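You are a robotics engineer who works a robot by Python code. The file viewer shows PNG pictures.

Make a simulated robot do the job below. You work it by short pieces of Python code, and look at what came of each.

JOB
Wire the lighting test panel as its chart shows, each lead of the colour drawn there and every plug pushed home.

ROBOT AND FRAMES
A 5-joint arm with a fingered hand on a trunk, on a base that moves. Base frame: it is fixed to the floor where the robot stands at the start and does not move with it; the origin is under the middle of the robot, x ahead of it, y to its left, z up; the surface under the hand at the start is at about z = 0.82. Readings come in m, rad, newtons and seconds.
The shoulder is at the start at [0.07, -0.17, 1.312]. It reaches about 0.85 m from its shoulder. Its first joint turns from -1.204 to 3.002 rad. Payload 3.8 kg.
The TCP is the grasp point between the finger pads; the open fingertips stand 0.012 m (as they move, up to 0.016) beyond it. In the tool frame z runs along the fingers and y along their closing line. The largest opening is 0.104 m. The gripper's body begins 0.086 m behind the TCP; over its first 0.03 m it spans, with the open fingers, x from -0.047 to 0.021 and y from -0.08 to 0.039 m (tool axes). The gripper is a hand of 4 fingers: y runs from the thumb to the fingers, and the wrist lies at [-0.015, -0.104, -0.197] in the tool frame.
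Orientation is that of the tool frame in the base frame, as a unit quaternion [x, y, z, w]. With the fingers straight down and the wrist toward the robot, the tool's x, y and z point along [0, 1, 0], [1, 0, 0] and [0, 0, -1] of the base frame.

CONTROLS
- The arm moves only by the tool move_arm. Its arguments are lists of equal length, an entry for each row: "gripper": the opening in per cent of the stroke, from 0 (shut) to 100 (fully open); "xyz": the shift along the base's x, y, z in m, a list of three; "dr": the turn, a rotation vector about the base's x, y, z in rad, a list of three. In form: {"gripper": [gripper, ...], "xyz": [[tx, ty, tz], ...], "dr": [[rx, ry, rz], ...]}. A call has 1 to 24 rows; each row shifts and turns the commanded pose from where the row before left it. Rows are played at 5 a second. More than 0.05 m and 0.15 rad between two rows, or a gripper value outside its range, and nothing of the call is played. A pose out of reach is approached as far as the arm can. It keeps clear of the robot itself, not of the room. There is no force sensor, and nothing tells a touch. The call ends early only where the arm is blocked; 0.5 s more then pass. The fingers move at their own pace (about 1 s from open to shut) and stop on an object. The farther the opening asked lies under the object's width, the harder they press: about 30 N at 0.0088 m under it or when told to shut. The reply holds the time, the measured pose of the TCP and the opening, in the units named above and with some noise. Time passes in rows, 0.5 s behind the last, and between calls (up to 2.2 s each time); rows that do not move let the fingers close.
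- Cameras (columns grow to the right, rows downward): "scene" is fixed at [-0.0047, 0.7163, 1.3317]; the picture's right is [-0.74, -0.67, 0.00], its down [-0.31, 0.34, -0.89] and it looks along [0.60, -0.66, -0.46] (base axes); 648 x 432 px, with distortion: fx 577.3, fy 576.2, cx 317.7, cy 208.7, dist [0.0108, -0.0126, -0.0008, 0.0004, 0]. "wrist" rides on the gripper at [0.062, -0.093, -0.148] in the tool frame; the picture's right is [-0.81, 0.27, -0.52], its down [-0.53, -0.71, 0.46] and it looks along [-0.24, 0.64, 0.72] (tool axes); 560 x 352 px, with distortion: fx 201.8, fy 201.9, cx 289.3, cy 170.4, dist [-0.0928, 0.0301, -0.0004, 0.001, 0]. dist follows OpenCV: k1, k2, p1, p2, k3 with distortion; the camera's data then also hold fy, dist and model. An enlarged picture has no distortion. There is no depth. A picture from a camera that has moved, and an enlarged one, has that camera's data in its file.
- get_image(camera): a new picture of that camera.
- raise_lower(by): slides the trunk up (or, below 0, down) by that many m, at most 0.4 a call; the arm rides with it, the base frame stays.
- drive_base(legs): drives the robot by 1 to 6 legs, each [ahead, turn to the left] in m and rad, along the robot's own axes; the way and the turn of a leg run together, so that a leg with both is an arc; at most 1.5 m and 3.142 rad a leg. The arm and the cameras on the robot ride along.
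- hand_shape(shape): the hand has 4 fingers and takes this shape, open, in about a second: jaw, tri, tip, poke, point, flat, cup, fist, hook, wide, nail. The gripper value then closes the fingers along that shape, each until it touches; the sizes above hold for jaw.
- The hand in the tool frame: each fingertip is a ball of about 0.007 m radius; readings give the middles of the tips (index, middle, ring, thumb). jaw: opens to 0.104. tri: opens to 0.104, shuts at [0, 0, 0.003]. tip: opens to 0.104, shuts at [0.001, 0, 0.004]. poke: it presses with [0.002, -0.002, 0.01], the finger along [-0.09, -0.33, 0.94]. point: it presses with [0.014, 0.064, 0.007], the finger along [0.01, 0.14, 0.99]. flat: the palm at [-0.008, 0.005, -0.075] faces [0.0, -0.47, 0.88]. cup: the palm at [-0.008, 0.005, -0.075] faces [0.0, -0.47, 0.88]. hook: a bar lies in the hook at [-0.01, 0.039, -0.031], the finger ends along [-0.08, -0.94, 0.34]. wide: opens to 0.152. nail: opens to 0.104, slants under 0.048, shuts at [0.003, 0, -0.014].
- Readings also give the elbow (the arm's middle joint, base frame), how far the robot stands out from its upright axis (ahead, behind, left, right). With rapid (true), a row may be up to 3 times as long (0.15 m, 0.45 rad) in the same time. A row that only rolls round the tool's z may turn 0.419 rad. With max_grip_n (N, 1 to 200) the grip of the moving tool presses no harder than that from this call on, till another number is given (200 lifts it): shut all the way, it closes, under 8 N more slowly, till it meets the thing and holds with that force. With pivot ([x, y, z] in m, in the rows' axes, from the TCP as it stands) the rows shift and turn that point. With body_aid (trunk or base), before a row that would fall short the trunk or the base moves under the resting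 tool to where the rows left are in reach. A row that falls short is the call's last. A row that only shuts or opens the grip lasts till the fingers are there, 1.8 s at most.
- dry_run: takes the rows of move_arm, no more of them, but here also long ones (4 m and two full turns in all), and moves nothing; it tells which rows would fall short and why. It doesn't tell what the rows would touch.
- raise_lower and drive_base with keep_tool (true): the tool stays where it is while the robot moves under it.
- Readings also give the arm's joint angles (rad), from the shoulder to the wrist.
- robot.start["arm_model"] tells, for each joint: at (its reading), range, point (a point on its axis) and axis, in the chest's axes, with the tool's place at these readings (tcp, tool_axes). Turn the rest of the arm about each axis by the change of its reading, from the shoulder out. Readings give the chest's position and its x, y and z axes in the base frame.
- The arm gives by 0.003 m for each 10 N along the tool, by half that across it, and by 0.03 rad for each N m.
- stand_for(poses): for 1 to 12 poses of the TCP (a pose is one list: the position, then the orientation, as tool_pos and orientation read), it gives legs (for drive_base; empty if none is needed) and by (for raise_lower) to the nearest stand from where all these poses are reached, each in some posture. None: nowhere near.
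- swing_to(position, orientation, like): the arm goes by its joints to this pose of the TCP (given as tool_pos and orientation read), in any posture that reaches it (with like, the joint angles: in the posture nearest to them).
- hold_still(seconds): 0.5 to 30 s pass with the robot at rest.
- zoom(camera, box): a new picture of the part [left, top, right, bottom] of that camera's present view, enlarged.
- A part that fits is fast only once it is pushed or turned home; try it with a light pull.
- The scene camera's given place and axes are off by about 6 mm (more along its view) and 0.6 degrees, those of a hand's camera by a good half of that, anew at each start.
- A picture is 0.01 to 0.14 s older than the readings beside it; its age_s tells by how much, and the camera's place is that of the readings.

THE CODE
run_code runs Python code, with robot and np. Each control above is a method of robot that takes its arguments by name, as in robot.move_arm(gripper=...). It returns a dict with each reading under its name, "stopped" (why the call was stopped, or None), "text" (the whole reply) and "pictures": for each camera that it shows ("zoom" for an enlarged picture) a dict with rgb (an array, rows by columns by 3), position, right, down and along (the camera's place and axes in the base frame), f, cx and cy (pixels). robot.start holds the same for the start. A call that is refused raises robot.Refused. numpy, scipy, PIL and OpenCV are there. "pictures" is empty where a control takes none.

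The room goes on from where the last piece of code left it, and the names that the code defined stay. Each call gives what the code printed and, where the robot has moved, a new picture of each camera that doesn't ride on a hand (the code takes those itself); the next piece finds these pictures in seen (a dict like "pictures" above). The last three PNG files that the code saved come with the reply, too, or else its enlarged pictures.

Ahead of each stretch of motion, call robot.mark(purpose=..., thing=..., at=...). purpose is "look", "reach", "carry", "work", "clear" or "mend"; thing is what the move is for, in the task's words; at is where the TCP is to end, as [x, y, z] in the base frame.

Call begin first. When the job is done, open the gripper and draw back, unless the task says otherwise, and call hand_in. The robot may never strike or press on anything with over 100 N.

Request:
begin()

```text
The code runs in /workdir/runs/start0.
time_s: 0.0
tool_pos: [0.4765, -0.1512, 1.0319]
orientation: [0.705, 0.709, 0.003, -0.001]
width: 0.1036
shape: jaw
fingertips: [[0.0056, 0.0582, 0.0022], [-0.0115, 0.0595, 0.0041], [-0.0279, 0.0585, -0.0001], [-0.0003, -0.0594, 0.0013]]
joint angles: [0.316, -0.009, 0.0, 2.302, 0.0, -1.97, -0.002]
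elbow: [0.2029, -0.1685, 1.0004]
trunk travel left (down, up): [-0.765, 0.175]
robot x, y, heading: [-0.0, -0.0003, 0.006]
stands out: [0.552, 0.272, 0.309, 0.309]
chest position: [-0.0001, 0.0007, 1.3118]
chest axes: [[1.0, 0.0, 0.0], [0.0, 1.0, 0.0001], [0.0, -0.0001, 1.0]]
at 0 s; pictures: scene
```

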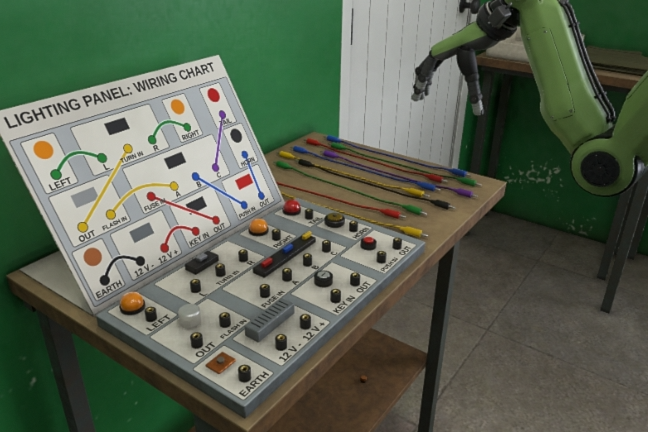

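```python
import numpy as np, cv2
from PIL import Image
print({k:(v if k!='pictures' else None) for k,v in robot.start.items()})
def save(p,name,s=1):
    im=Image.fromarray(p['rgb'])
    if s!=1: im=im.resize((int(im.width*s),int(im.height*s)),Image.LANCZOS)
    im.save(name)
Z={}
for n,b in dict(chart=[0,50,290,320],panel=[90,190,440,425],leads=[265,120,505,240]).items():
    r=robot.zoom(camera='scene',box=b); p=r['pictures']['zoom']; Z[n]=p
    print({k:(v if k!='rgb' else v.shape) for k,v in p.items()})
    save(p,n+'.png')
```

```text
{'stopped': None, 'text': 'time_s: 0.0\ntool_pos: [0.4765, -0.1512, 1.0319]\norientation: [0.705, 0.709, 0.003, -0.001]\nwidth: 0.1036\nshape: jaw\nfingertips: [[0.0056, 0.0582, 0.0022], [-0.0115, 0.0595, 0.0041], [-0.0279, 0.0585, -0.0001], [-0.0003, -0.0594, 0.0013]]\njoint angles: [0.316, -0.009, 0.0, 2.302, 0.0, -1.97, -0.002]\nelbow: [0.2029, -0.1685, 1.0004]\ntrunk travel left (down, up): [-0.765, 0.175]\nrobot x, y, heading: [-0.0, -0.0003, 0.006]\nstands out: [0.552, 0.272, 0.309, 0.309]\nchest position: [-0.0001, 0.0007, 1.3118]\nchest axes: [[1.0, 0.0, 0.0], [0.0, 1.0, 0.0001], [0.0, -0.0001, 1.0]]', 'time_s': 0.0, 'tool_pos': [0.4765, -0.1512, 1.0319], 'orientation': [0.705, 0.709, 0.003, -0.001], 'width': 0.1036, 'shape': 'jaw', 'fingertips': [[0.0056, 0.0582, 0.0022], [-0.0115, 0.0595, 0.0041], [-0.0279, 0.0585, -0.0001], [-0.0003, -0.0594, 0.0013]], 'joint angles': [0.316, -0.009, 0.0, 2.302, 0.0, -1.97, -0.002], 'elbow': [0.2029, -0.1685, 1.0004], 'trunk travel left (down, up)': [-0.765, 0.175], 'robot x, y, heading': [-0.0, -0.0003, 0.006], 'stands out': [0.552, 0.272, 0.309, 0.309], 'chest position': [-0.0001, 0.0007, 1.3118], 'chest axes': [[1.0, 0.0, 0.0], [0.0, 1.0, 0.0001], [0.0, -0.0001, 1.0]], 'pictures': None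, 'arm_model': {'at': [0.31538, -0.00855, 0.0, 2.30157, 0.0, -1.971, -0.00227], 'range': [[-1.15192, 2.96706], [-0.40143, 2.56563], [0.0, 0.0], [0.03491, 2.51327], [0.0, 0.0], [-2.00713, 2.00713], [-3.00197, 3.00197]], 'point': [[0.0699, -0.1003, 0.0001], [0.0699, -0.1694, 0.0001], [0.1015, -0.1686, -0.0967], [0.2034, -0.1666, -0.3135], [0.2745, -0.1669, -0.2498], [0.3711, -0.168, -0.083], [0.4042, -0.1675, -0.1269]], 'axis': [[0.0, -1.0, 0.0001], [-0.9507, 0.0, -0.3102], [0.0, 0.0, 0.0], [0.0026, -1.0, -0.008], [0.0, 0.0, 0.0], [0.0026, -1.0, -0.008], [0.6019, 0.008, -0.7986]], 'slides': [False, False, False, False, False, False, False], 'tcp': [0.4755, -0.1512, -0.2801], 'tool_axes': [[-0.0045, 1.0, 0.0066], [1.0, 0.0045, 0.0001], [0.0001, 0.0066, -1.0]]}}
{'position': array([-0.0047,  0.7163,  1.3317]), 'right': array([-0.7419, -0.6705,  0.    ]), 'down': array([-0.3068,  0.3394, -0.8892]), 'along': array([ 0.5962, -0.6597, -0.4575]), 'f': 931.5, 'cx': 539.4, 'cy': 256.1, 'age_s': 0.103, 'rgb': (436, 648, 3)}
{'position': array([-0.0047,  0.7163,  1.3317]), 'right': array([-0.7419, -0.6705,  0.    ]), 'down': array([-0.3068,  0.3394, -0.8892]), 'along': array([ 0.5962, -0.6597, -0.4575]), 'f': 1069.6, 'cx': 421.4, 'cy': 34.6, 'age_s': 0.103, 'rgb': (436, 648, 3)}
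{'position': array([-0.0047,  0.7163,  1.3317]), 'right': array([-0.7419, -0.6705,  0.    ]), 'down': array([-0.3068,  0.3394, -0.8892]), 'along': array([ 0.5962, -0.6597, -0.4575]), 'f': 1560.3, 'cx': 142.4, 'cy': 295.7, 'age_s': 0.103, 'rgb': (436, 648, 3)}
at 0 s; pictures: chart.png, panel.png, leads.png
```

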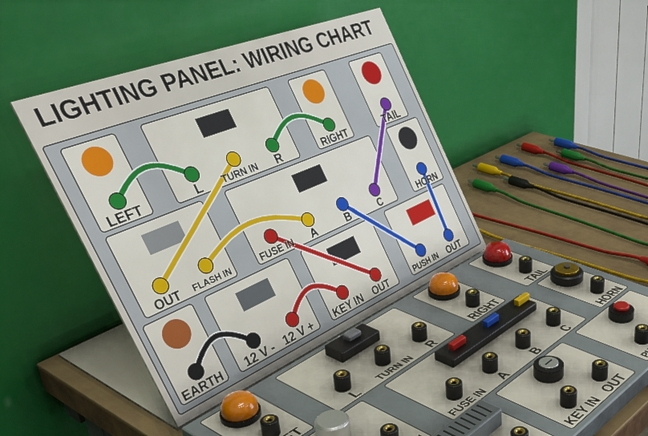

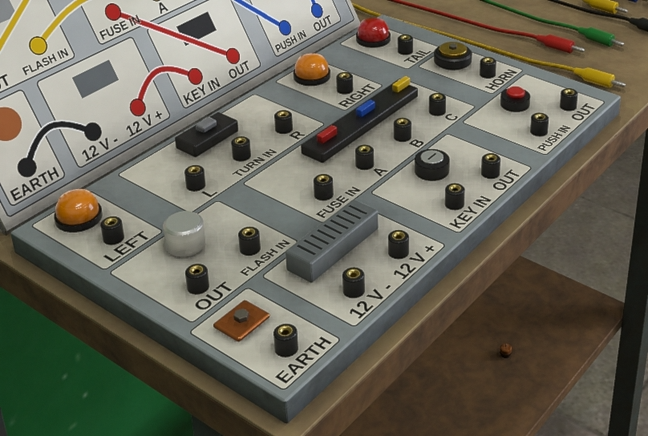

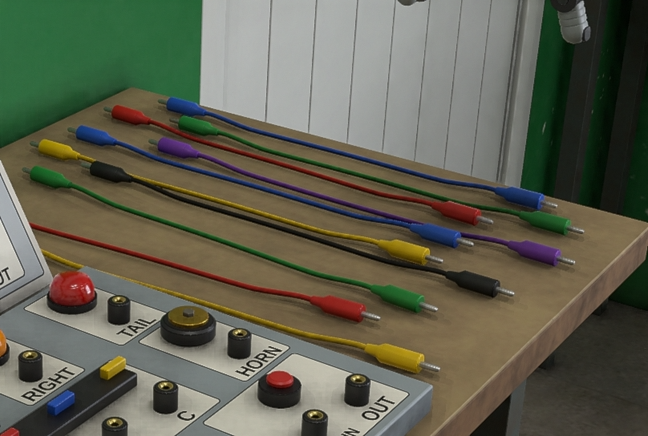

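```python
r=robot.get_image(camera='wrist'); print(r['text']); W0=r['pictures']['wrist']; print({k:(v if k!='rgb' else v.shape) for k,v in W0.items()})
save(W0,'w.png',2)
for n,b in dict(chartA=[15,130,165,305],chartB=[130,85,280,260]).items():
    r=robot.zoom(camera='scene',box=b); p=r['pictures']['zoom']; Z[n]=p
    save(p,n+'.png',1.5)
print({k:(v if k!='rgb' else v.shape) for k,v in robot.start['pictures']['scene'].items()})
```

```text
taken
{'position': array([ 0.3818, -0.0918,  1.1799]), 'right': array([ 0.2789, -0.8133,  0.5105]), 'down': array([-0.7109, -0.5323, -0.4597]), 'along': array([ 0.6457, -0.2347, -0.7266]), 'f': 201.8, 'cx': 289.3, 'cy': 170.4, 'fy': 201.9, 'dist': array([-0.0928,  0.0301, -0.0004,  0.001 ,  0.    ]), 'model': 'radial', 'age_s': 0.027, 'rgb': (352, 560, 3)}
{'position': array([-0.0047,  0.7163,  1.3317]), 'right': array([-0.7419, -0.6705,  0.    ]), 'down': array([-0.3068,  0.3394, -0.8892]), 'along': array([ 0.5962, -0.6597, -0.4575]), 'f': 577.3, 'cx': 317.7, 'cy': 208.7, 'fy': 576.2, 'dist': array([ 0.0108, -0.0126, -0.0008,  0.0004,  0.    ]), 'model': 'radial', 'age_s': 0.103, 'rgb': (432, 648, 3)}
at 0 s; pictures: w.png, chartA.png, chartB.png
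```

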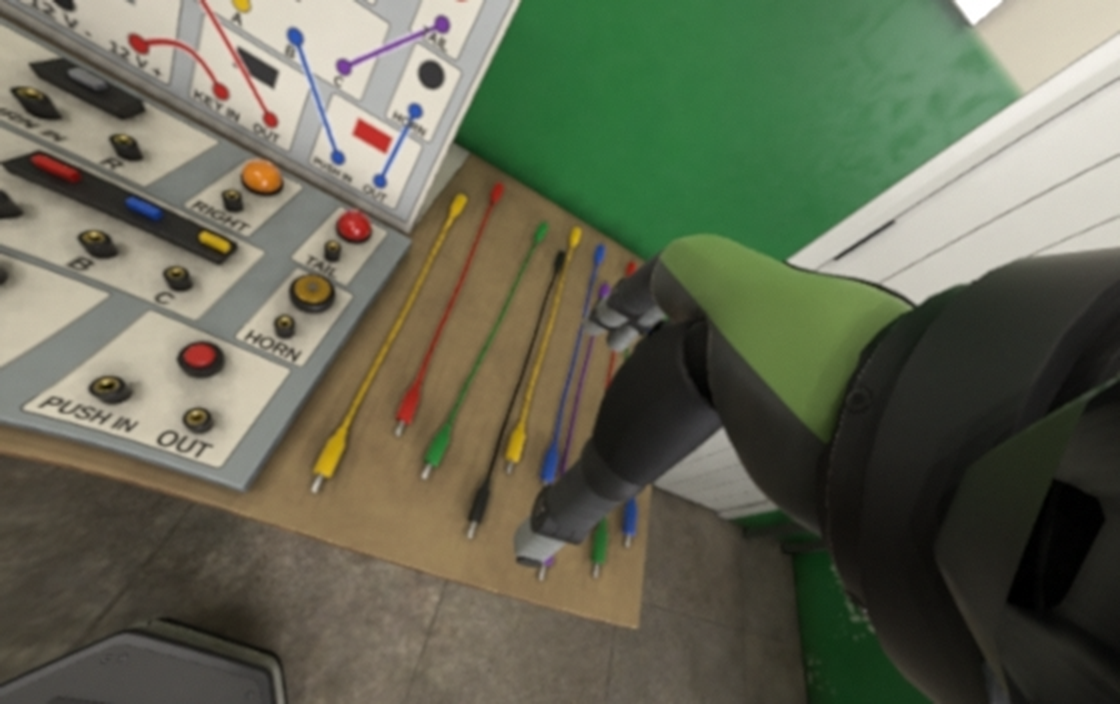

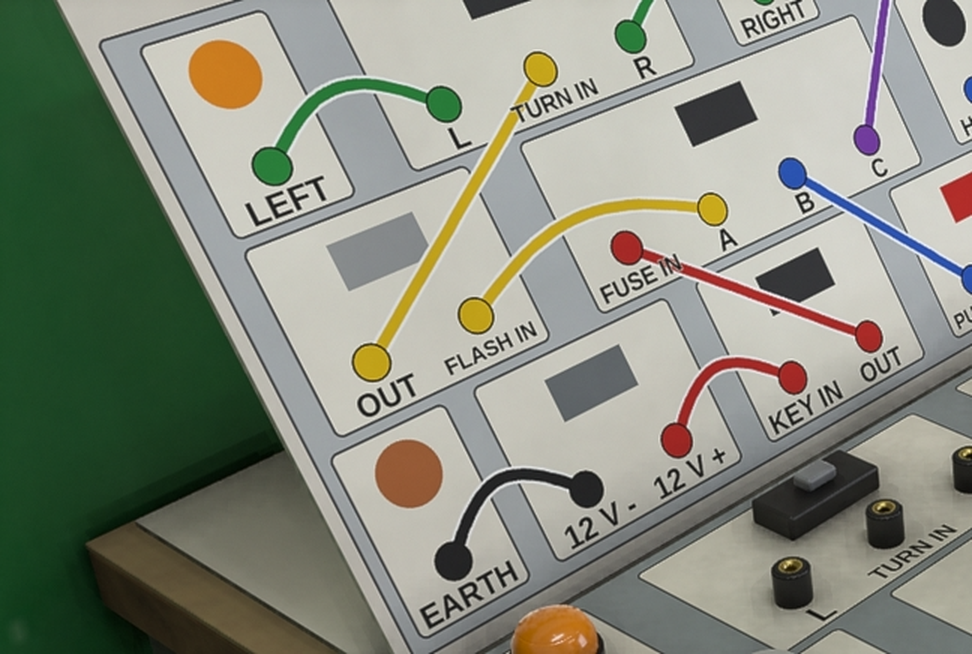

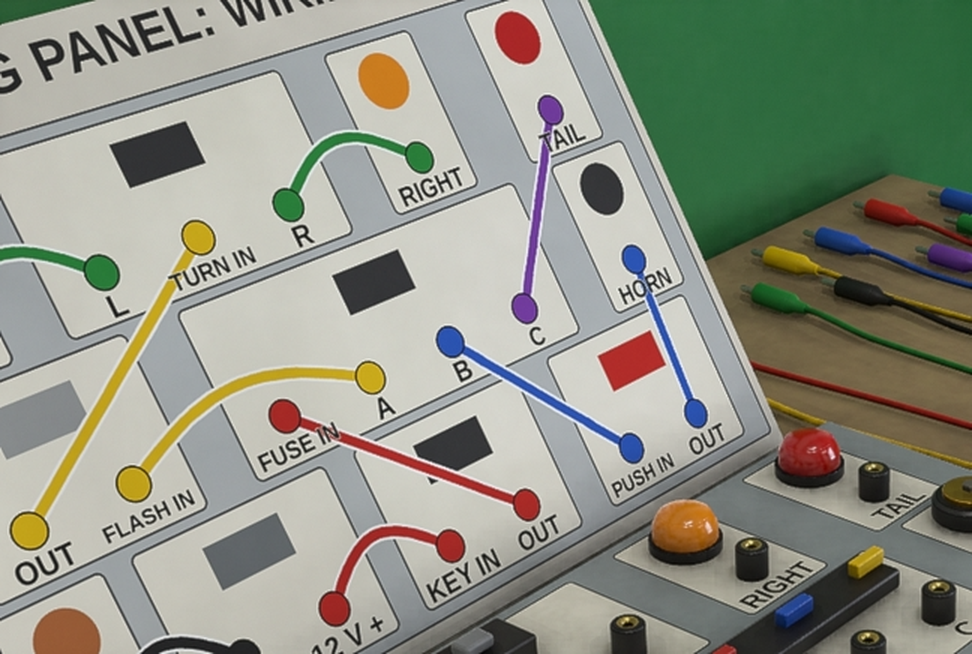

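```python
import time, os
print(os.cpu_count())
from scipy.spatial.transform import Rotation as Rot
from scipy.optimize import least_squares
np.set_printoptions(precision=4,suppress=True,linewidth=150)
def camR(p): return np.array([p['right'],p['down'],p['along']])
def ray(p,u,v):
    fy=p.get('fy',p['f'])
    if 'dist' in p and p['dist'] is not None:
        K=np.array([[p['f'],0,p['cx']],[0,fy,p['cy']],[0,0,1.]])
        x,y=cv2.undistortPointsIter(np.array([[[u,v]]],float),K,np.array(p['dist'],float),None,None,(3,100,1e-10))[0,0]
    else: x,y=(u-p['cx'])/p['f'],(v-p['cy'])/fy
    d=camR(p).T@np.array([x,y,1.]); return np.array(p['position'],float),d/np.linalg.norm(d)
def proj(p,X):
    X=np.atleast_2d(X); c=(X-p['position'])@camR(p).T; x=c[:,0]/c[:,2]; y=c[:,1]/c[:,2]
    if 'dist' in p and p['dist'] is not None:
        k1,k2,p1,p2,k3=p['dist']; r2=x*x+y*y; g=1+k1*r2+k2*r2**2+k3*r2**3
        x,y=x*g+2*p1*x*y+p2*(r2+2*x*x), y*g+p1*(r2+2*y*y)+2*p2*x*y
    o=np.stack([p['f']*x+p['cx'],p.get('fy',p['f'])*y+p['cy']],1)
    return o[0] if len(o)==1 else o
def onz(p,u,v,z):
    o,d=ray(p,u,v); return o+d*(z-o[2])/d[2]
def tri(rays):
    A=np.zeros((3,3));b=np.zeros(3)
    for o,d in rays:
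        M=np.eye(3)-np.outer(d,d);A+=M;b+=M@o
    X=np.linalg.solve(A,b); return X,[np.linalg.norm(np.cross(X-o,d)) for o,d in rays]
S0=robot.start['pictures']['scene']
P=Z['panel']
sock_px=dict(LEFT=(111,221),L=(194,170),TURN=(241,141),R=(283,114),RIGHT=(344,76),TAIL=(404,37),HORN=(487,61),C=(437,97),B=(402,122),A=(365,149),FUSE=(323,179),FLASH=(249,233),FOUT=(196,270),EARTH=(286,331),VM=(353,274),VP=(398,237),KIN=(455,188),KOUT=(490,158),PIN=(539,117),POUT=(568,92))
for n,w in dict(R=(120,141),RIGHT=(231,195),TAIL=(332,247),HORN=(284,324),C=(174,274),B=(93,238),PIN=(104,386),POUT=(196,418),TURN=(26,95)).items():
    print(n,tri([ray(P,*sock_px[n]),ray(W0,w[0]/2-.25,w[1]/2-.25)]))
L=Z['leads']
for n,s,w in [('y1',(439,369),(315,491)),('r1',(380,319),(398,434)),('g1',(437,309),(424,477)),('k',(514,294),(470,537)),('y2',(443,262),(509,472)),('corner',(648,222),(638,628))]:
    print(n,tri([ray(L,*s),ray(W0,w[0]/2-.25,w[1]/2-.25)]))
for n,b in dict(plugsN=[380,160,488,245],plugsF=[268,125,376,197]).items():
    r=robot.zoom(camera='scene',box=b); p=r['pictures']['zoom']; Z[n]=p
    save(p,n+'.png',1.5); print(p['f'])
r=robot.zoom(camera='wrist',box=[140,190,290,290]); p=r['pictures']['zoom']; Z['w1']=p; save(p,'w1.png',1.5); print(p['f'],p['rgb'].shape)
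```

```text
2
R (array([0.591 , 0.222 , 0.8556]), [np.float64(0.008376050634276353), np.float64(0.008376050634276435)])
RIGHT (array([0.6006, 0.1423, 0.8563]), [np.float64(0.007259817705013315), np.float64(0.00725981770501338)])
TAIL (array([0.6097, 0.0532, 0.8582]), [np.float64(0.007491254810090178), np.float64(0.007491254810090046)])
HORN (array([0.5246, 0.0328, 0.8569]), [np.float64(0.006291646477508724), np.float64(0.006291646477508761)])
C (array([0.5159, 0.1122, 0.8563]), [np.float64(0.006553970184317783), np.float64(0.006553970184317855)])
B (array([0.5113, 0.1617, 0.8555]), [np.float64(0.006656303947613372), np.float64(0.0066563039476135585)])
PIN (array([0.4329, 0.0774, 0.8564]), [np.float64(0.005191414310916182), np.float64(0.005191414310915844)])
POUT (array([0.4386, 0.0275, 0.8571]), [np.float64(0.005048210553699712), np.float64(0.0050482105536996)])
TURN (array([0.5854, 0.2718, 0.8549]), [np.float64(0.008508256165831111), np.float64(0.008508256165831132)])
y1 (array([ 0.434 , -0.0578,  0.8309]), [np.float64(0.003317535667534085), np.float64(0.0033175356675341264)])
r1 (array([ 0.4989, -0.0859,  0.8324]), [np.float64(0.003413304604366826), np.float64(0.003413304604366776)])
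g1 (array([ 0.4771, -0.1217,  0.8343]), [np.float64(0.0029300589227746455), np.float64(0.0029300589227746455)])
k (array([ 0.4507, -0.1771,  0.8345]), [np.float64(0.0019239828763165862), np.float64(0.0019239828763166072)])
y2 (array([ 0.5137, -0.1859,  0.835 ]), [np.float64(0.002398055290150463), np.float64(0.002398055290150485)])
corner (array([ 0.4385, -0.3547,  0.8338]), [np.float64(0.000858099522245947), np.float64(0.0008580995222459044)])
2957.5
3463.8
651.2 (350, 560, 3)
at 0 s; pictures: plugsN.png, plugsF.png, w1.png
```

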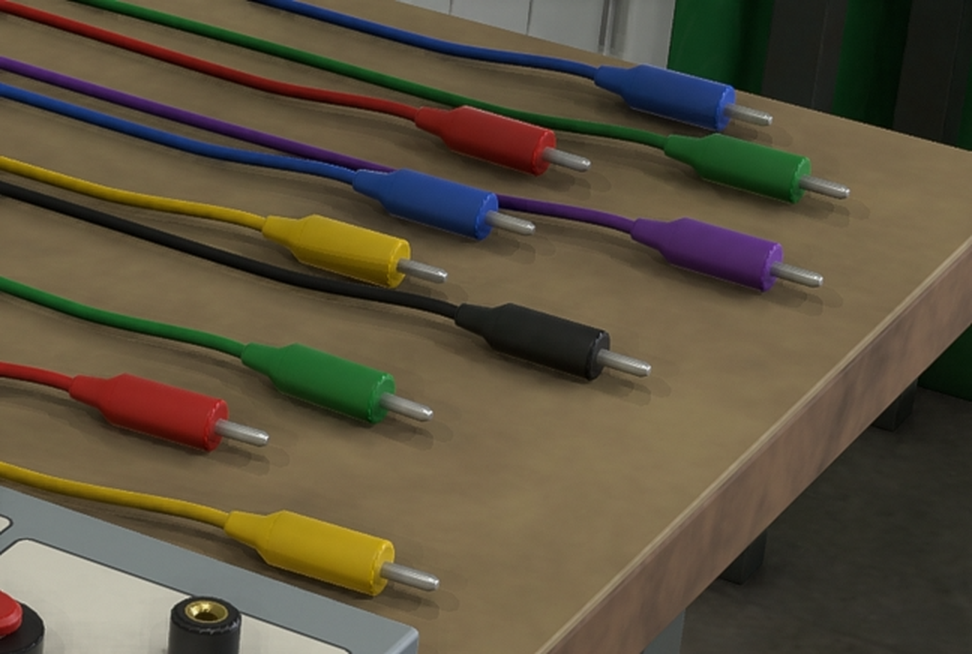

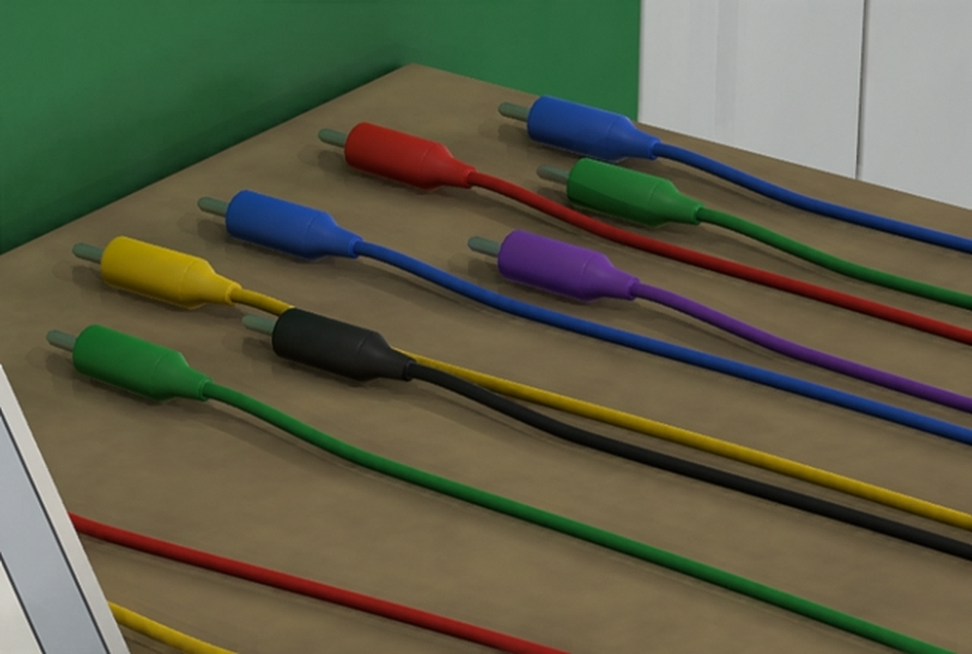

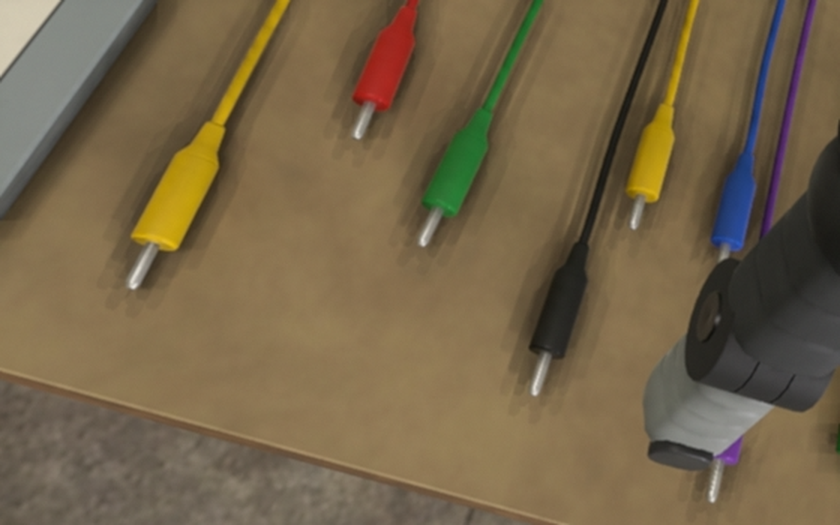

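```python
import pickle
def zoom_at(cam,X,p=None,k=6):
    # zoom centred on 3d point X
    if p is None: p=robot.get_image(camera=cam)['pictures'][cam]
    H,W=p['rgb'].shape[:2]; u,v=proj(p,X); w=W/k/2;h=H/k/2
    u=min(max(u,w),W-w); v=min(max(v,h),H-h)
    return robot.zoom(camera=cam,box=[float(u-w),float(v-h),float(u+w),float(v+h)])['pictures']['zoom']
SK0={n:onz(P,*q,0.856) for n,q in sock_px.items()}
for n in SK0: print(n,SK0[n])
ZS={n:zoom_at('scene',SK0[n],S0) for n in SK0}
def crop(p,X,r=60,s=2):
    u,v=proj(p,X); M=np.array([[s,0,-(u-r)*s],[0,s,-(v-r)*s]],float)
    return cv2.warpAffine(p['rgb'],M,(2*r*s,2*r*s),flags=cv2.INTER_CUBIC)
def mosaic(ims,nc,labels=None):
    h=max(i.shape[0] for i in ims);w=max(i.shape[1] for i in ims); nr=(len(ims)+nc-1)//nc
    o=np.zeros((nr*h,nc*w,3),np.uint8)
    for k,i in enumerate(ims):
        i=i.copy()
        if labels: cv2.putText(i,str(labels[k]),(3,14),0,0.5,(255,0,255),1,cv2.LINE_AA)
        o[k//nc*h:k//nc*h+i.shape[0],k%nc*w:k%nc*w+i.shape[1]]=i
    return o
Image.fromarray(mosaic([crop(ZS[n],SK0[n]) for n in SK0],5,list(SK0))).save('m.png')
r=robot.zoom(camera='scene',box=[395,0,545,125]); save(r['pictures']['zoom'],'hand.png',1.5); Z['hand']=r['pictures']['zoom']
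```

```text
LEFT [0.5841 0.401  0.856 ]
L [0.592  0.3206 0.856 ]
TURN [0.5972 0.2694 0.856 ]
R [0.6036 0.2186 0.856 ]
RIGHT [0.6123 0.138  0.856 ]
TAIL [0.6243 0.0454 0.856 ]
HORN [0.5342 0.0293 0.856 ]
C [0.5253 0.1096 0.856 ]
B [0.5198 0.1602 0.856 ]
A [0.514  0.2101 0.856 ]
FUSE [0.5085 0.2615 0.856 ]
FLASH [0.4988 0.3428 0.856 ]
FOUT [0.4942 0.3932 0.856 ]
EARTH [0.4042 0.3914 0.856 ]
VM [0.4119 0.3244 0.856 ]
VP [0.4167 0.2748 0.856 ]
KIN [0.4254 0.2023 0.856 ]
KOUT [0.4312 0.1527 0.856 ]
PIN [0.4393 0.0767 0.856 ]
POUT [0.4454 0.0258 0.856 ]
at 0 s; pictures: m.png, hand.png
```

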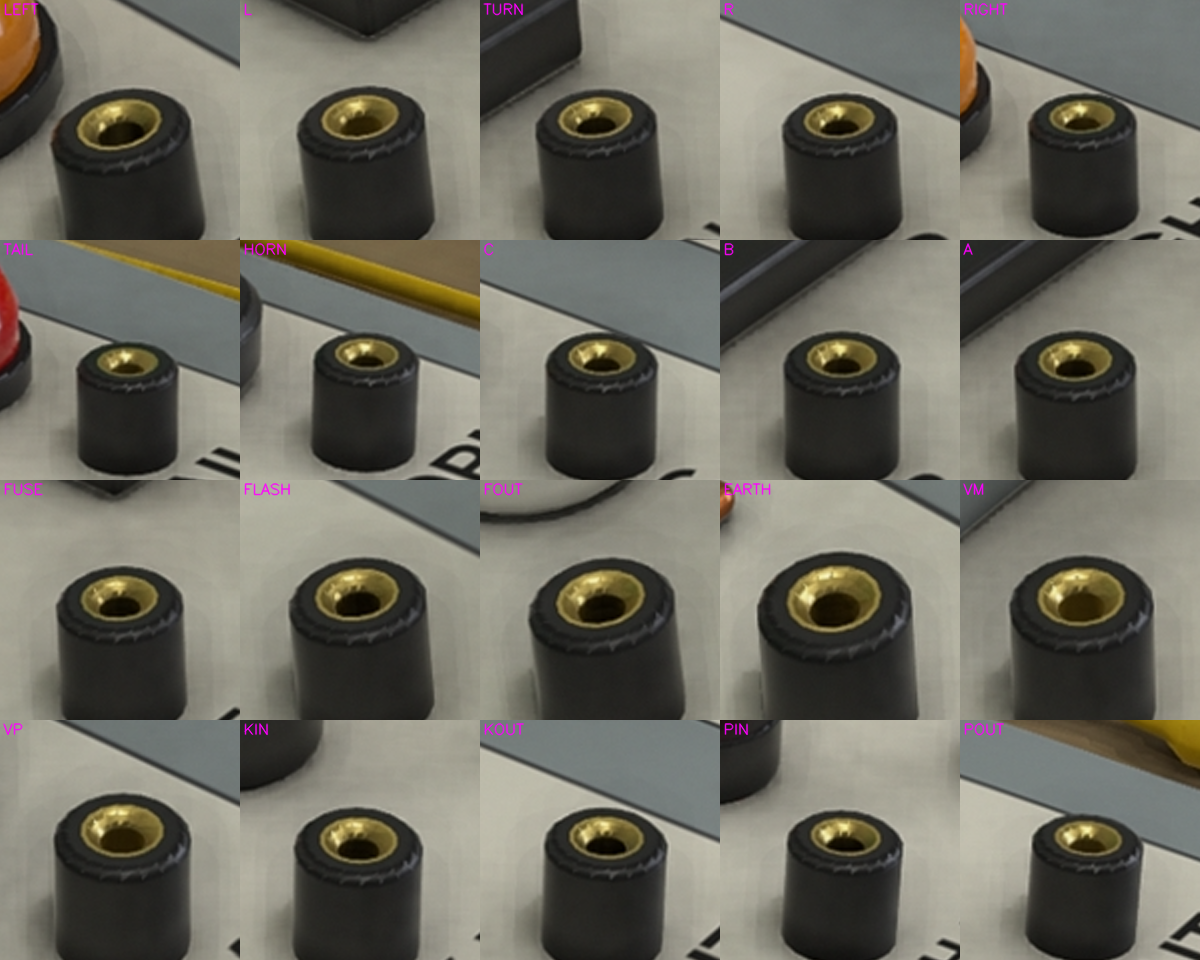

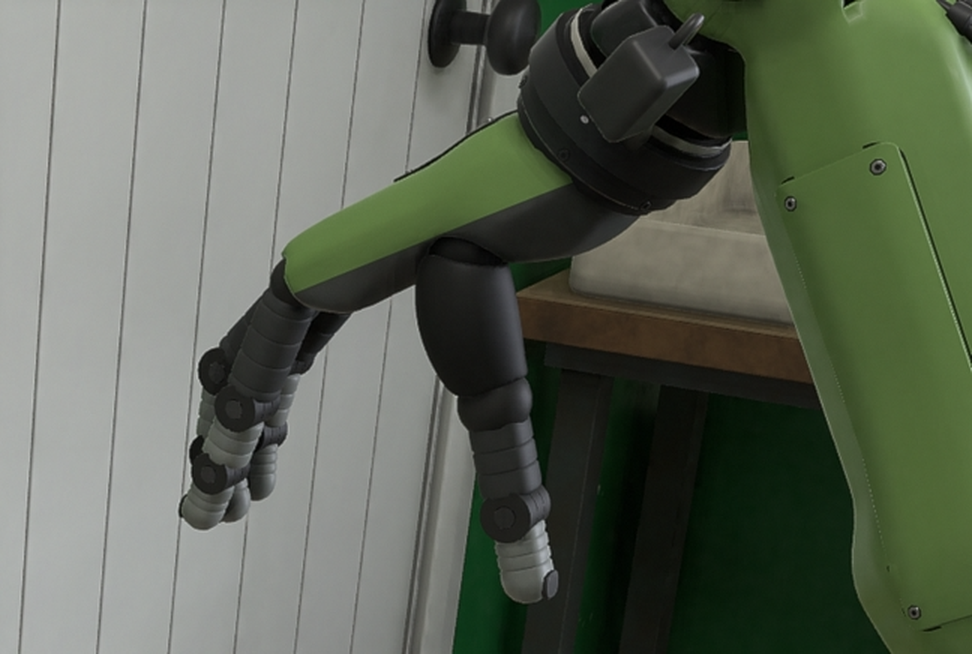

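```python
AM=robot.start['arm_model']
JI=[0,1,3,5,6]
q_at=np.array(AM['at'])[JI]; qlo=np.array(AM['range'])[JI,0]; qhi=np.array(AM['range'])[JI,1]
JP=np.array(AM['point'])[JI]; JA=np.array(AM['axis'])[JI]; JA/=np.linalg.norm(JA,axis=1)[:,None]
T0=np.array(AM['tcp']); R0=Rot.from_matrix(np.array(AM['tool_axes']).T).as_matrix()
def rod(a,t):
    K=np.array([[0,-a[2],a[1]],[a[2],0,-a[0]],[-a[1],a[0],0]]); return np.eye(3)+np.sin(t)*K+(1-np.cos(t))*K@K
def Rz(t): return rod([0,0,1.],t)
def fkc(q,full=False):
    R=np.eye(3);t=np.zeros(3);pts=[]
    for i in range(5):
        pts.append(R@JP[i]+t)
        Ri=rod(JA[i],q[i]-q_at[i]); t=t+R@(JP[i]-Ri@JP[i]); R=R@Ri
    return (R@T0+t,R@R0,np.array(pts)) if full else (R@T0+t,R@R0)
def fk(q,b,full=False):  # b = x,y,heading,chest z
    o=fkc(q,full); B=Rz(b[2]); c=np.array([b[0],b[1],b[3]])
    return (B@o[0]+c,B@o[1],o[2]@B.T+c) if full else (B@o[0]+c,B@o[1])
print(fkc(np.zeros(5),True))
print(R0.T@JA[4], R0.T@(JP[4]-T0), R0.T@(JP[3]-T0))
# plug geometry
def ext(p,a,b,z): 
    A=onz(p,a[0]/1.5,a[1]/1.5,z);B=onz(p,b[0]/1.5,b[1]/1.5,z); return A,B,np.linalg.norm(A-B)
pn=Z['plugsN']; pf=Z['plugsF']; z=0.829
print('pin',ext(pn,(439,584),(382,569),z)); print('all',ext(pn,(439,584),(226,520),z)); print('body',ext(pn,(382,569),(275,535),z))
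X=onz(pn,380/1.5,567/1.5,z); print('dia',(54/1.5)/pn['f']*((X-pn['position'])@pn['along']))
near=dict(y1=(439,584),r1=(269,440),g1=(432,414),k=(651,371),y2=(447,276),b1=(535,229),p=(823,281),r2=(591,165),g2=(850,192),b2=(772,120))
far=dict(g1=(47,336),k=(242,321),y2=(73,250),b1=(198,204),p=(468,243),r2=(318,134),g2=(537,171),b2=(498,109))
for n in near:
    a=onz(pn,*np.array(near[n])/1.5,z)
    if n in far:
        b=onz(pf,*np.array(far[n])/1.5,z); print(n,a,b,np.linalg.norm(a-b),np.degrees(np.arctan2(*(b-a)[[1,0]])))
    else: print(n,a)
print('corners',onz(pf,413/1.5,63/1.5,.821),onz(S0,506,182,.821),onz(S0,7,275,.821))
for nm,q in dict(fr=(426,239),fl=(244,405),bl=(97,318),br=(297,197)).items(): print(nm,onz(S0,*q,.84))
```

```text
(array([ 0.0346, -0.1545, -0.8433]), array([[-0.    ,  0.7986, -0.6019],
       [ 1.    , -0.    , -0.0001],
       [-0.0001, -0.6019, -0.7986]]), array([[ 0.0699, -0.1003,  0.0001],
       [ 0.0699, -0.1694,  0.0001],
       [ 0.0995, -0.1695, -0.3395],
       [ 0.0699, -0.1695, -0.623 ],
       [ 0.0699, -0.1695, -0.6779]]))
[0.     0.6018 0.7986] [-0.015  -0.0714 -0.1533] [-0.015  -0.1045 -0.1972]
pin (array([ 0.4383, -0.0602,  0.829 ]), array([ 0.4517, -0.0573,  0.829 ]), np.float64(0.01368624592099579))
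all (array([ 0.4383, -0.0602,  0.829 ]), array([ 0.4914, -0.0524,  0.829 ]), np.float64(0.05360242040820443))
body (array([ 0.4517, -0.0573,  0.829 ]), array([ 0.4788, -0.0541,  0.829 ]), np.float64(0.027319075877943556))
dia 0.012333845789976391
y1 [ 0.4383 -0.0602  0.829 ]
r1 [ 0.5065 -0.0921  0.829 ]
g1 [ 0.4847 -0.1299  0.829 ] [ 0.8799 -0.1126  0.829 ] 0.3956157980336201 2.5039399656479793
k [ 0.4569 -0.1859  0.829 ] [ 0.8505 -0.1525  0.829 ] 0.3949840278851356 4.851729880117288
y2 [ 0.5237 -0.1981  0.829 ] [ 0.9169 -0.1577  0.829 ] 0.39528222700754273 5.865898487670258
b1 [ 0.5219 -0.2381  0.829 ] [ 0.916  -0.2032  0.829 ] 0.3956172227468082 5.055125695808951
p [ 0.4501 -0.2607  0.829 ] [ 0.8437 -0.2305  0.829 ] 0.394826623236554 4.3828852492254144
r2 [ 0.5322 -0.2837  0.829 ] [ 0.9288 -0.2633  0.829 ] 0.397126591208173 2.9370003511654543
g2 [ 0.4713 -0.3151  0.829 ] [ 0.8651 -0.2823  0.829 ] 0.3951889715167734 4.756043321650847
b2 [ 0.5105 -0.344   0.829 ] [ 0.9051 -0.3115  0.829 ] 0.395993555388019 4.702823018920264
corners [ 0.9635 -0.3401  0.821 ] [ 0.4475 -0.3798  0.821 ] [0.8707 0.4789 0.821 ]
fr [ 0.4253 -0.0321  0.84  ]
fl [0.3745 0.4198 0.84  ]
bl [0.6404 0.4499 0.84  ]
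br [ 0.6991 -0.0027  0.84  ]
at 0 s; pictures: none, as the robot has not moved
```

```python
import matplotlib; matplotlib.use('Agg'); import matplotlib.pyplot as plt
def fkc_batch(Q):
    N=len(Q);R=np.tile(np.eye(3),(N,1,1));t=np.zeros((N,3));pts=[]
    for i in range(5):
        pts.append(R@JP[i]+t)
        Ri=Rot.from_rotvec((Q[:,i]-q_at[i])[:,None]*JA[i]).as_matrix()
        t=t+np.einsum('nij,nj->ni',R,JP[i]-Ri@JP[i]); R=R@Ri
    return R@T0+t,R@R0,np.stack(pts,1)
rng=np.random.default_rng(0); acc=[]
for it in range(12):
    Q=rng.uniform(qlo+0.03,qhi-0.03,(400000,5)); Q[:,0]=rng.uniform(-1.1,2.2,len(Q));Q[:,1]=rng.uniform(-.38,1.6,len(Q))
    p,R,pts=fkc_batch(Q)
    m=(abs(R[:,2,1])<0.05)&(R[:,2,2]<-np.sin(np.radians(38)))&(R[:,2,2]>-np.sin(np.radians(55)))&(p[:,2]>0.828-1.48)&(pts[:,2,2]-p[:,2]>0.12)
    acc.append((Q[m],p[m],R[m],pts[m]))
Q,p,R,pts=[np.concatenate(x) for x in zip(*acc)]; print(len(Q))
az=np.degrees(np.arctan2(R[:,1,2],R[:,0,2])); main=R[:,2,0]<0
fig,ax=plt.subplots(2,4,figsize=(18,10))
for r_,mm in enumerate([main,~main]):
    for c,(lo,hi) in enumerate([(-180,-90),(-90,0),(0,90),(90,180)]):
        m=mm&(az>=lo)&(az<hi); s=ax[r_,c].scatter(p[m,0],p[m,1],c=az[m],s=3,cmap='jet',vmin=lo,vmax=hi); plt.colorbar(s,ax=ax[r_,c]); ax[r_,c].set_aspect('equal'); ax[r_,c].set_xlim(-.5,.95);ax[r_,c].set_ylim(-1,.4);ax[r_,c].grid(); ax[r_,c].set_title(['main','mirror'][r_])
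plt.tight_layout();plt.savefig('reach.png',dpi=70)
```

```text
Traceback (most recent call last):
  File "code6", line 2, in <module>
    import matplotlib; matplotlib.use('Agg'); import matplotlib.pyplot as plt
    ^^^^^^^^^^^^^^^^^
ModuleNotFoundError: No module named 'matplotlib'
at 0 s; pictures: none, as the robot has not moved
```

```python
def fkc_batch(Q):
    N=len(Q);R=np.tile(np.eye(3),(N,1,1));t=np.zeros((N,3));pts=[]
    for i in range(5):
        pts.append(R@JP[i]+t)
        Ri=Rot.from_rotvec((Q[:,i]-q_at[i])[:,None]*JA[i]).as_matrix()
        t=t+np.einsum('nij,nj->ni',R,JP[i]-Ri@JP[i]); R=R@Ri
    return R@T0+t,R@R0,np.stack(pts,1)
rng=np.random.default_rng(0); acc=[]
for it in range(8):
    Q=rng.uniform(qlo+0.03,qhi-0.03,(400000,5)); Q[:,0]=rng.uniform(-1.1,2.2,len(Q));Q[:,1]=rng.uniform(-.38,1.6,len(Q))
    p,R,pts=fkc_batch(Q)
    m=(abs(R[:,2,1])<0.05)&(R[:,2,2]<-np.sin(np.radians(38)))&(R[:,2,2]>-np.sin(np.radians(55)))&(p[:,2]>0.828-1.48)&(pts[:,2,2]-p[:,2]>0.12)
    acc.append((Q[m],p[m],R[m],pts[m]))
Q,p,R,pts=[np.concatenate(x) for x in zip(*acc)]; print(len(Q))
az=np.degrees(np.arctan2(R[:,1,2],R[:,0,2])); main=R[:,2,0]<0
ims=[]
for mm in [main,~main]:
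    im=np.full((750,700,3),255,np.uint8); f=lambda x,y:(int(230-y*450),int(470-x*450))
    for g in np.arange(-1,1.01,.2): cv2.line(im,f(g,-2),f(g,2),(220,220,220));cv2.line(im,f(-2,g),f(2,g),(220,220,220))
    cv2.circle(im,f(0,0),int(.29*450),(0,0,0)); cv2.circle(im,f(.07,-.17),5,(0,0,0))
    for i in np.where(mm)[0][:2500]:
        c=cv2.cvtColor(np.uint8([[[(az[i]%360)/2,255,220]]]),cv2.COLOR_HSV2RGB)[0,0].tolist(); a=np.radians(az[i])
        cv2.arrowedLine(im,f(*p[i,:2]),f(p[i,0]+.04*np.cos(a),p[i,1]+.04*np.sin(a)),c,1,cv2.LINE_AA,0,.3)
    ims.append(im)
Image.fromarray(mosaic(ims,2,['main','mirror'])).save('reach.png')
```

```text
7802
at 0 s; pictures: reach.png
```

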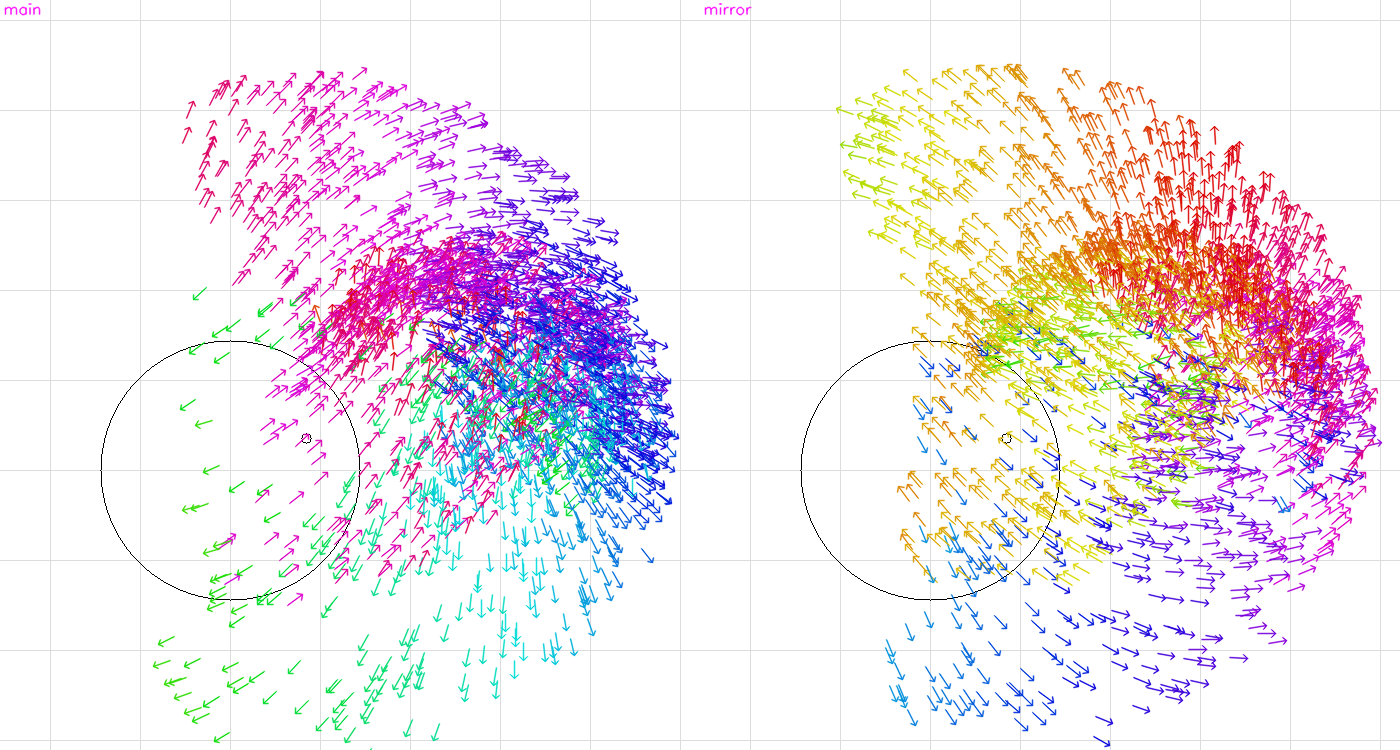

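```python
def gold_center(p,X,rad_m=0.012,dbg=None):
    u,v=proj(p,X); dist=np.linalg.norm(X-p['position']); dep=(X-p['position'])@p['along']
    sc=p['f']/dep; r=rad_m*sc*dist/dep
    im=cv2.GaussianBlur(p['rgb'].astype(np.float32),(0,0),0.8); H,W=im.shape[:2]
    hsv=cv2.cvtColor(im/255,cv2.COLOR_RGB2HSV)
    dark=(hsv[...,2]<0.27)
    gold=(hsv[...,0]>30)&(hsv[...,0]<70)&(hsv[...,1]>0.33)&(hsv[...,2]>0.27)
    m=(~dark).astype(np.uint8); n,lab,st,cen=cv2.connectedComponentsWithStats(m,connectivity=4)
    best=None
    for i in range(1,n):
        a=st[i,4]
        if a<0.1*(0.004*sc)**2 or a>8*(0.0045*sc)**2*(dist/dep): continue
        if gold[lab==i].mean()<0.4: continue
        d=np.hypot(*(cen[i]-[u,v]))
        if d<r and (best is None or a>st[best,4]): best=i
    if best is None: return None
    c=max(cv2.findContours((lab==best).astype(np.uint8),cv2.RETR_EXTERNAL,cv2.CHAIN_APPROX_NONE)[0],key=len)
    hull=np.zeros((H,W),np.uint8); cv2.fillConvexPoly(hull,cv2.convexHull(c),1)
    c=max(cv2.findContours(hull,cv2.RETR_EXTERNAL,cv2.CHAIN_APPROX_NONE)[0],key=len)
    if len(c)<8: return None
    e=cv2.fitEllipse(c)
    if dbg is not None:
        s=240/(4*max(e[1])); M=np.array([[s,0,120-e[0][0]*s],[0,s,120-e[0][1]*s]]); o=cv2.warpAffine(p['rgb'],M,(240,240),flags=cv2.INTER_CUBIC)
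        cv2.ellipse(o,((120,120),((e[1][0]+1)*s,(e[1][1]+1)*s),e[2]),(0,255,255),1,cv2.LINE_AA); dbg.append(o)
    return np.array(e[0]),(max(e[1])+1)/sc
def camvec(p,uv): # unit ray in camera axes
    return camR(p)@ray(p,*uv)[1]
SC_obs={}; dbg=[]
for n in SK0:
    g=gold_center(ZS[n],SK0[n],dbg=dbg); SC_obs[n]=camvec(ZS[n],g[0]); print(n,round(g[1],4),end='; ')
wpx=dict(R=(120,141),RIGHT=(231,195),TAIL=(332,247),HORN=(284,324),C=(174,274),B=(93,238),PIN=(104,386),POUT=(196,418))
WV=[]; ob={}
for n,w in wpx.items():
    X=onz(W0,w[0]/2,w[1]/2,.856); zp=zoom_at('wrist',X,W0); g=gold_center(zp,X,dbg=dbg); print(n,zp['f'],zp['position'],None if g is None else round(g[1],4))
    if g is not None: ob[n]=camvec(zp,g[0])
Image.fromarray(mosaic(dbg,7)).resize((1260,720)).save('m.png')
WV.append(dict(pos=W0['position'],R=camR(W0),obs=ob))
```

```text
LEFT 0.0099; L 0.0096; TURN 0.0097; R 0.0096; RIGHT 0.0096; TAIL 0.0092; HORN 0.0094; C 0.0093; B 0.0094; A 0.0094; FUSE 0.0094; FLASH 0.0095; FOUT 0.0096; EARTH 0.0094; VM 0.0094; VP 0.0094; KIN 0.0095; KOUT 0.0094; PIN 0.0095; POUT 0.0095; R 1095.6 [ 0.3818 -0.0918  1.1799] 0.014
RIGHT 1066.6 [ 0.3818 -0.0918  1.1799] 0.0127
TAIL 1087.9 [ 0.3818 -0.0918  1.1799] 0.0115
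HORN 1074.8 [ 0.3818 -0.0918  1.1799] 0.0118
C 1077.6 [ 0.3818 -0.0918  1.1799] 0.0132
B 1111.1 [ 0.3818 -0.0918  1.1799] 0.0144
PIN 1117.4 [ 0.3818 -0.0918  1.1799] 0.0143
POUT 1066.6 [ 0.3818 -0.0918  1.1799] 0.0134
at 0 s; pictures: m.png
```

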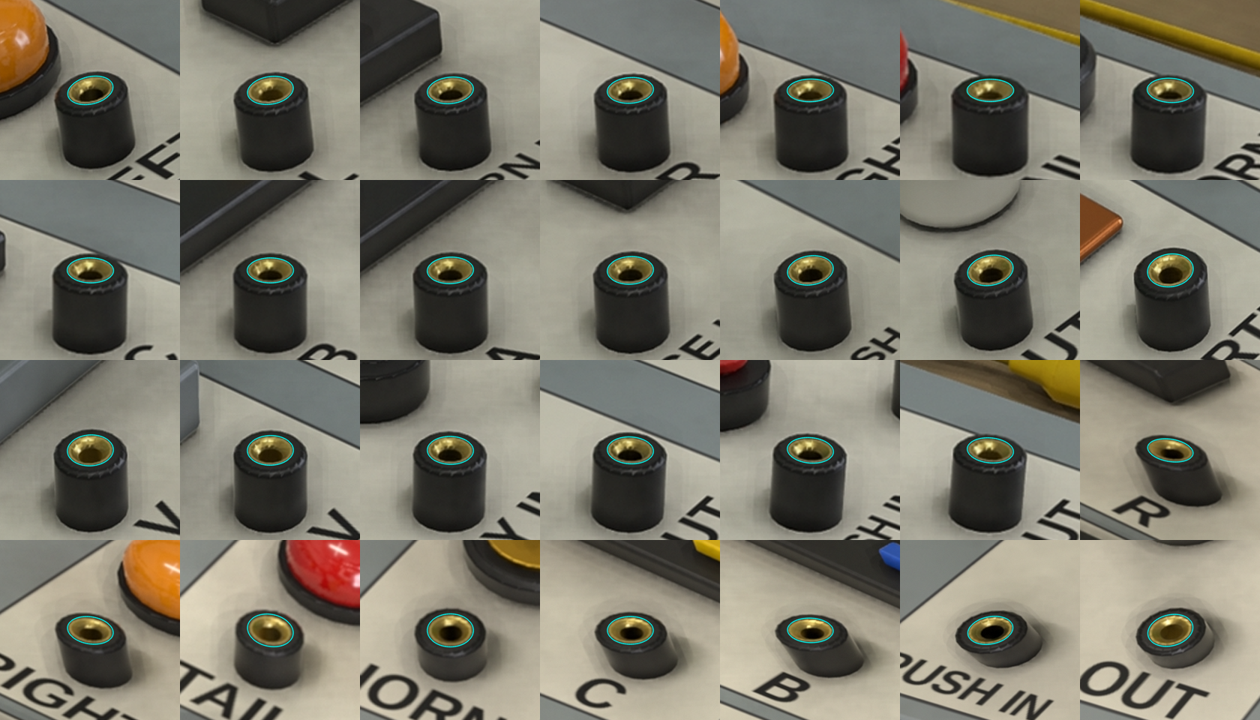

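```python
def blob(p,uv,dbg=None,r=200):
    im=cv2.GaussianBlur(p['rgb'],(0,0),1.0).astype(np.float32); u,v=int(round(uv[0])),int(round(uv[1]))
    c=np.median(im[v-2:v+3,u-2:u+3].reshape(-1,3),0); d=np.linalg.norm(im-c,axis=2)
    m=(d<40).astype(np.uint8); n,lab=cv2.connectedComponents(m); b=(lab==lab[v,u]).astype(np.uint8)
    ring=(cv2.dilate(b,np.ones((13,13)))-cv2.dilate(b,np.ones((9,9))))>0; th=np.median(d[ring])/2
    m=((d<th)&(cv2.dilate(b,np.ones((7,7)))>0)).astype(np.uint8)
    M=cv2.moments(m); cen=np.array([M['m10'],M['m01']])/M['m00']
    if dbg is not None:
        o=p['rgb'].copy(); cv2.drawContours(o,cv2.findContours(m,0,1)[0],-1,(0,255,255),1); dbg.append(cv2.getRectSubPix(o,(200,200),tuple(cen)))
    return cen
dbg=[]
CH={}
for n,s,w in [('cH',(237,135),(431,74)),('cP',(244,182),(372,134))]:
    X,_=tri([ray(S0,*s),ray(W0,w[0]/2,w[1]/2)]); CH[n]=X
    Xs=S0['position']+ray(S0,*s)[1]*np.linalg.norm(X-S0['position']); Xw=W0['position']+ray(W0,w[0]/2,w[1]/2)[1]*np.linalg.norm(X-W0['position'])
    a=zoom_at('scene',Xs,S0); SC_obs[n]=camvec(a,blob(a,proj(a,Xs),dbg))
    a=zoom_at('wrist',Xw,W0); WV[0]['obs'][n]=camvec(a,blob(a,proj(a,Xw),dbg))
for n,s in [('cL',(43,149)),('cR',(178,106)),('cT',(213,95)),('cE',(93,257)),('cS',(116,126)),('cF',(175,160)),('cB',(143,233)),('cA',(84,197))]:
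    Xs=S0['position']+ray(S0,*s)[1]*0.9; a=zoom_at('scene',Xs,S0); SC_obs[n]=camvec(a,blob(a,proj(a,Xs),dbg))
# chart plane guess
Image.fromarray(mosaic(dbg,6)).save('m.png'); print(CH)
a=robot.zoom(camera='wrist',box=[215,80,335,155])['pictures']['zoom']; Z['wfar']=a; save(a,'wfar.png',1.5)
# top view of the panel
def topview(p,z,x0=0.33,x1=1.0,y0=-0.42,y1=0.52,s=1400):
    xs=np.arange(x1,x0,-1/s); ys=np.arange(y1,y0,-1/s); XX,YY=np.meshgrid(xs,ys,indexing='ij')
    uv=proj(p,np.stack([XX.ravel(),YY.ravel(),np.full(XX.size,z)],1)).astype(np.float32).reshape(*XX.shape,2)
    return cv2.remap(p['rgb'],uv[...,0],uv[...,1],cv2.INTER_CUBIC)
Image.fromarray(topview(S0,.84)).save('top.png')
```

```text
{'cH': array([0.7686, 0.0747, 0.9628]), 'cP': array([0.7279, 0.0989, 0.8912])}
at 0 s; pictures: m.png, wfar.png, top.png
```

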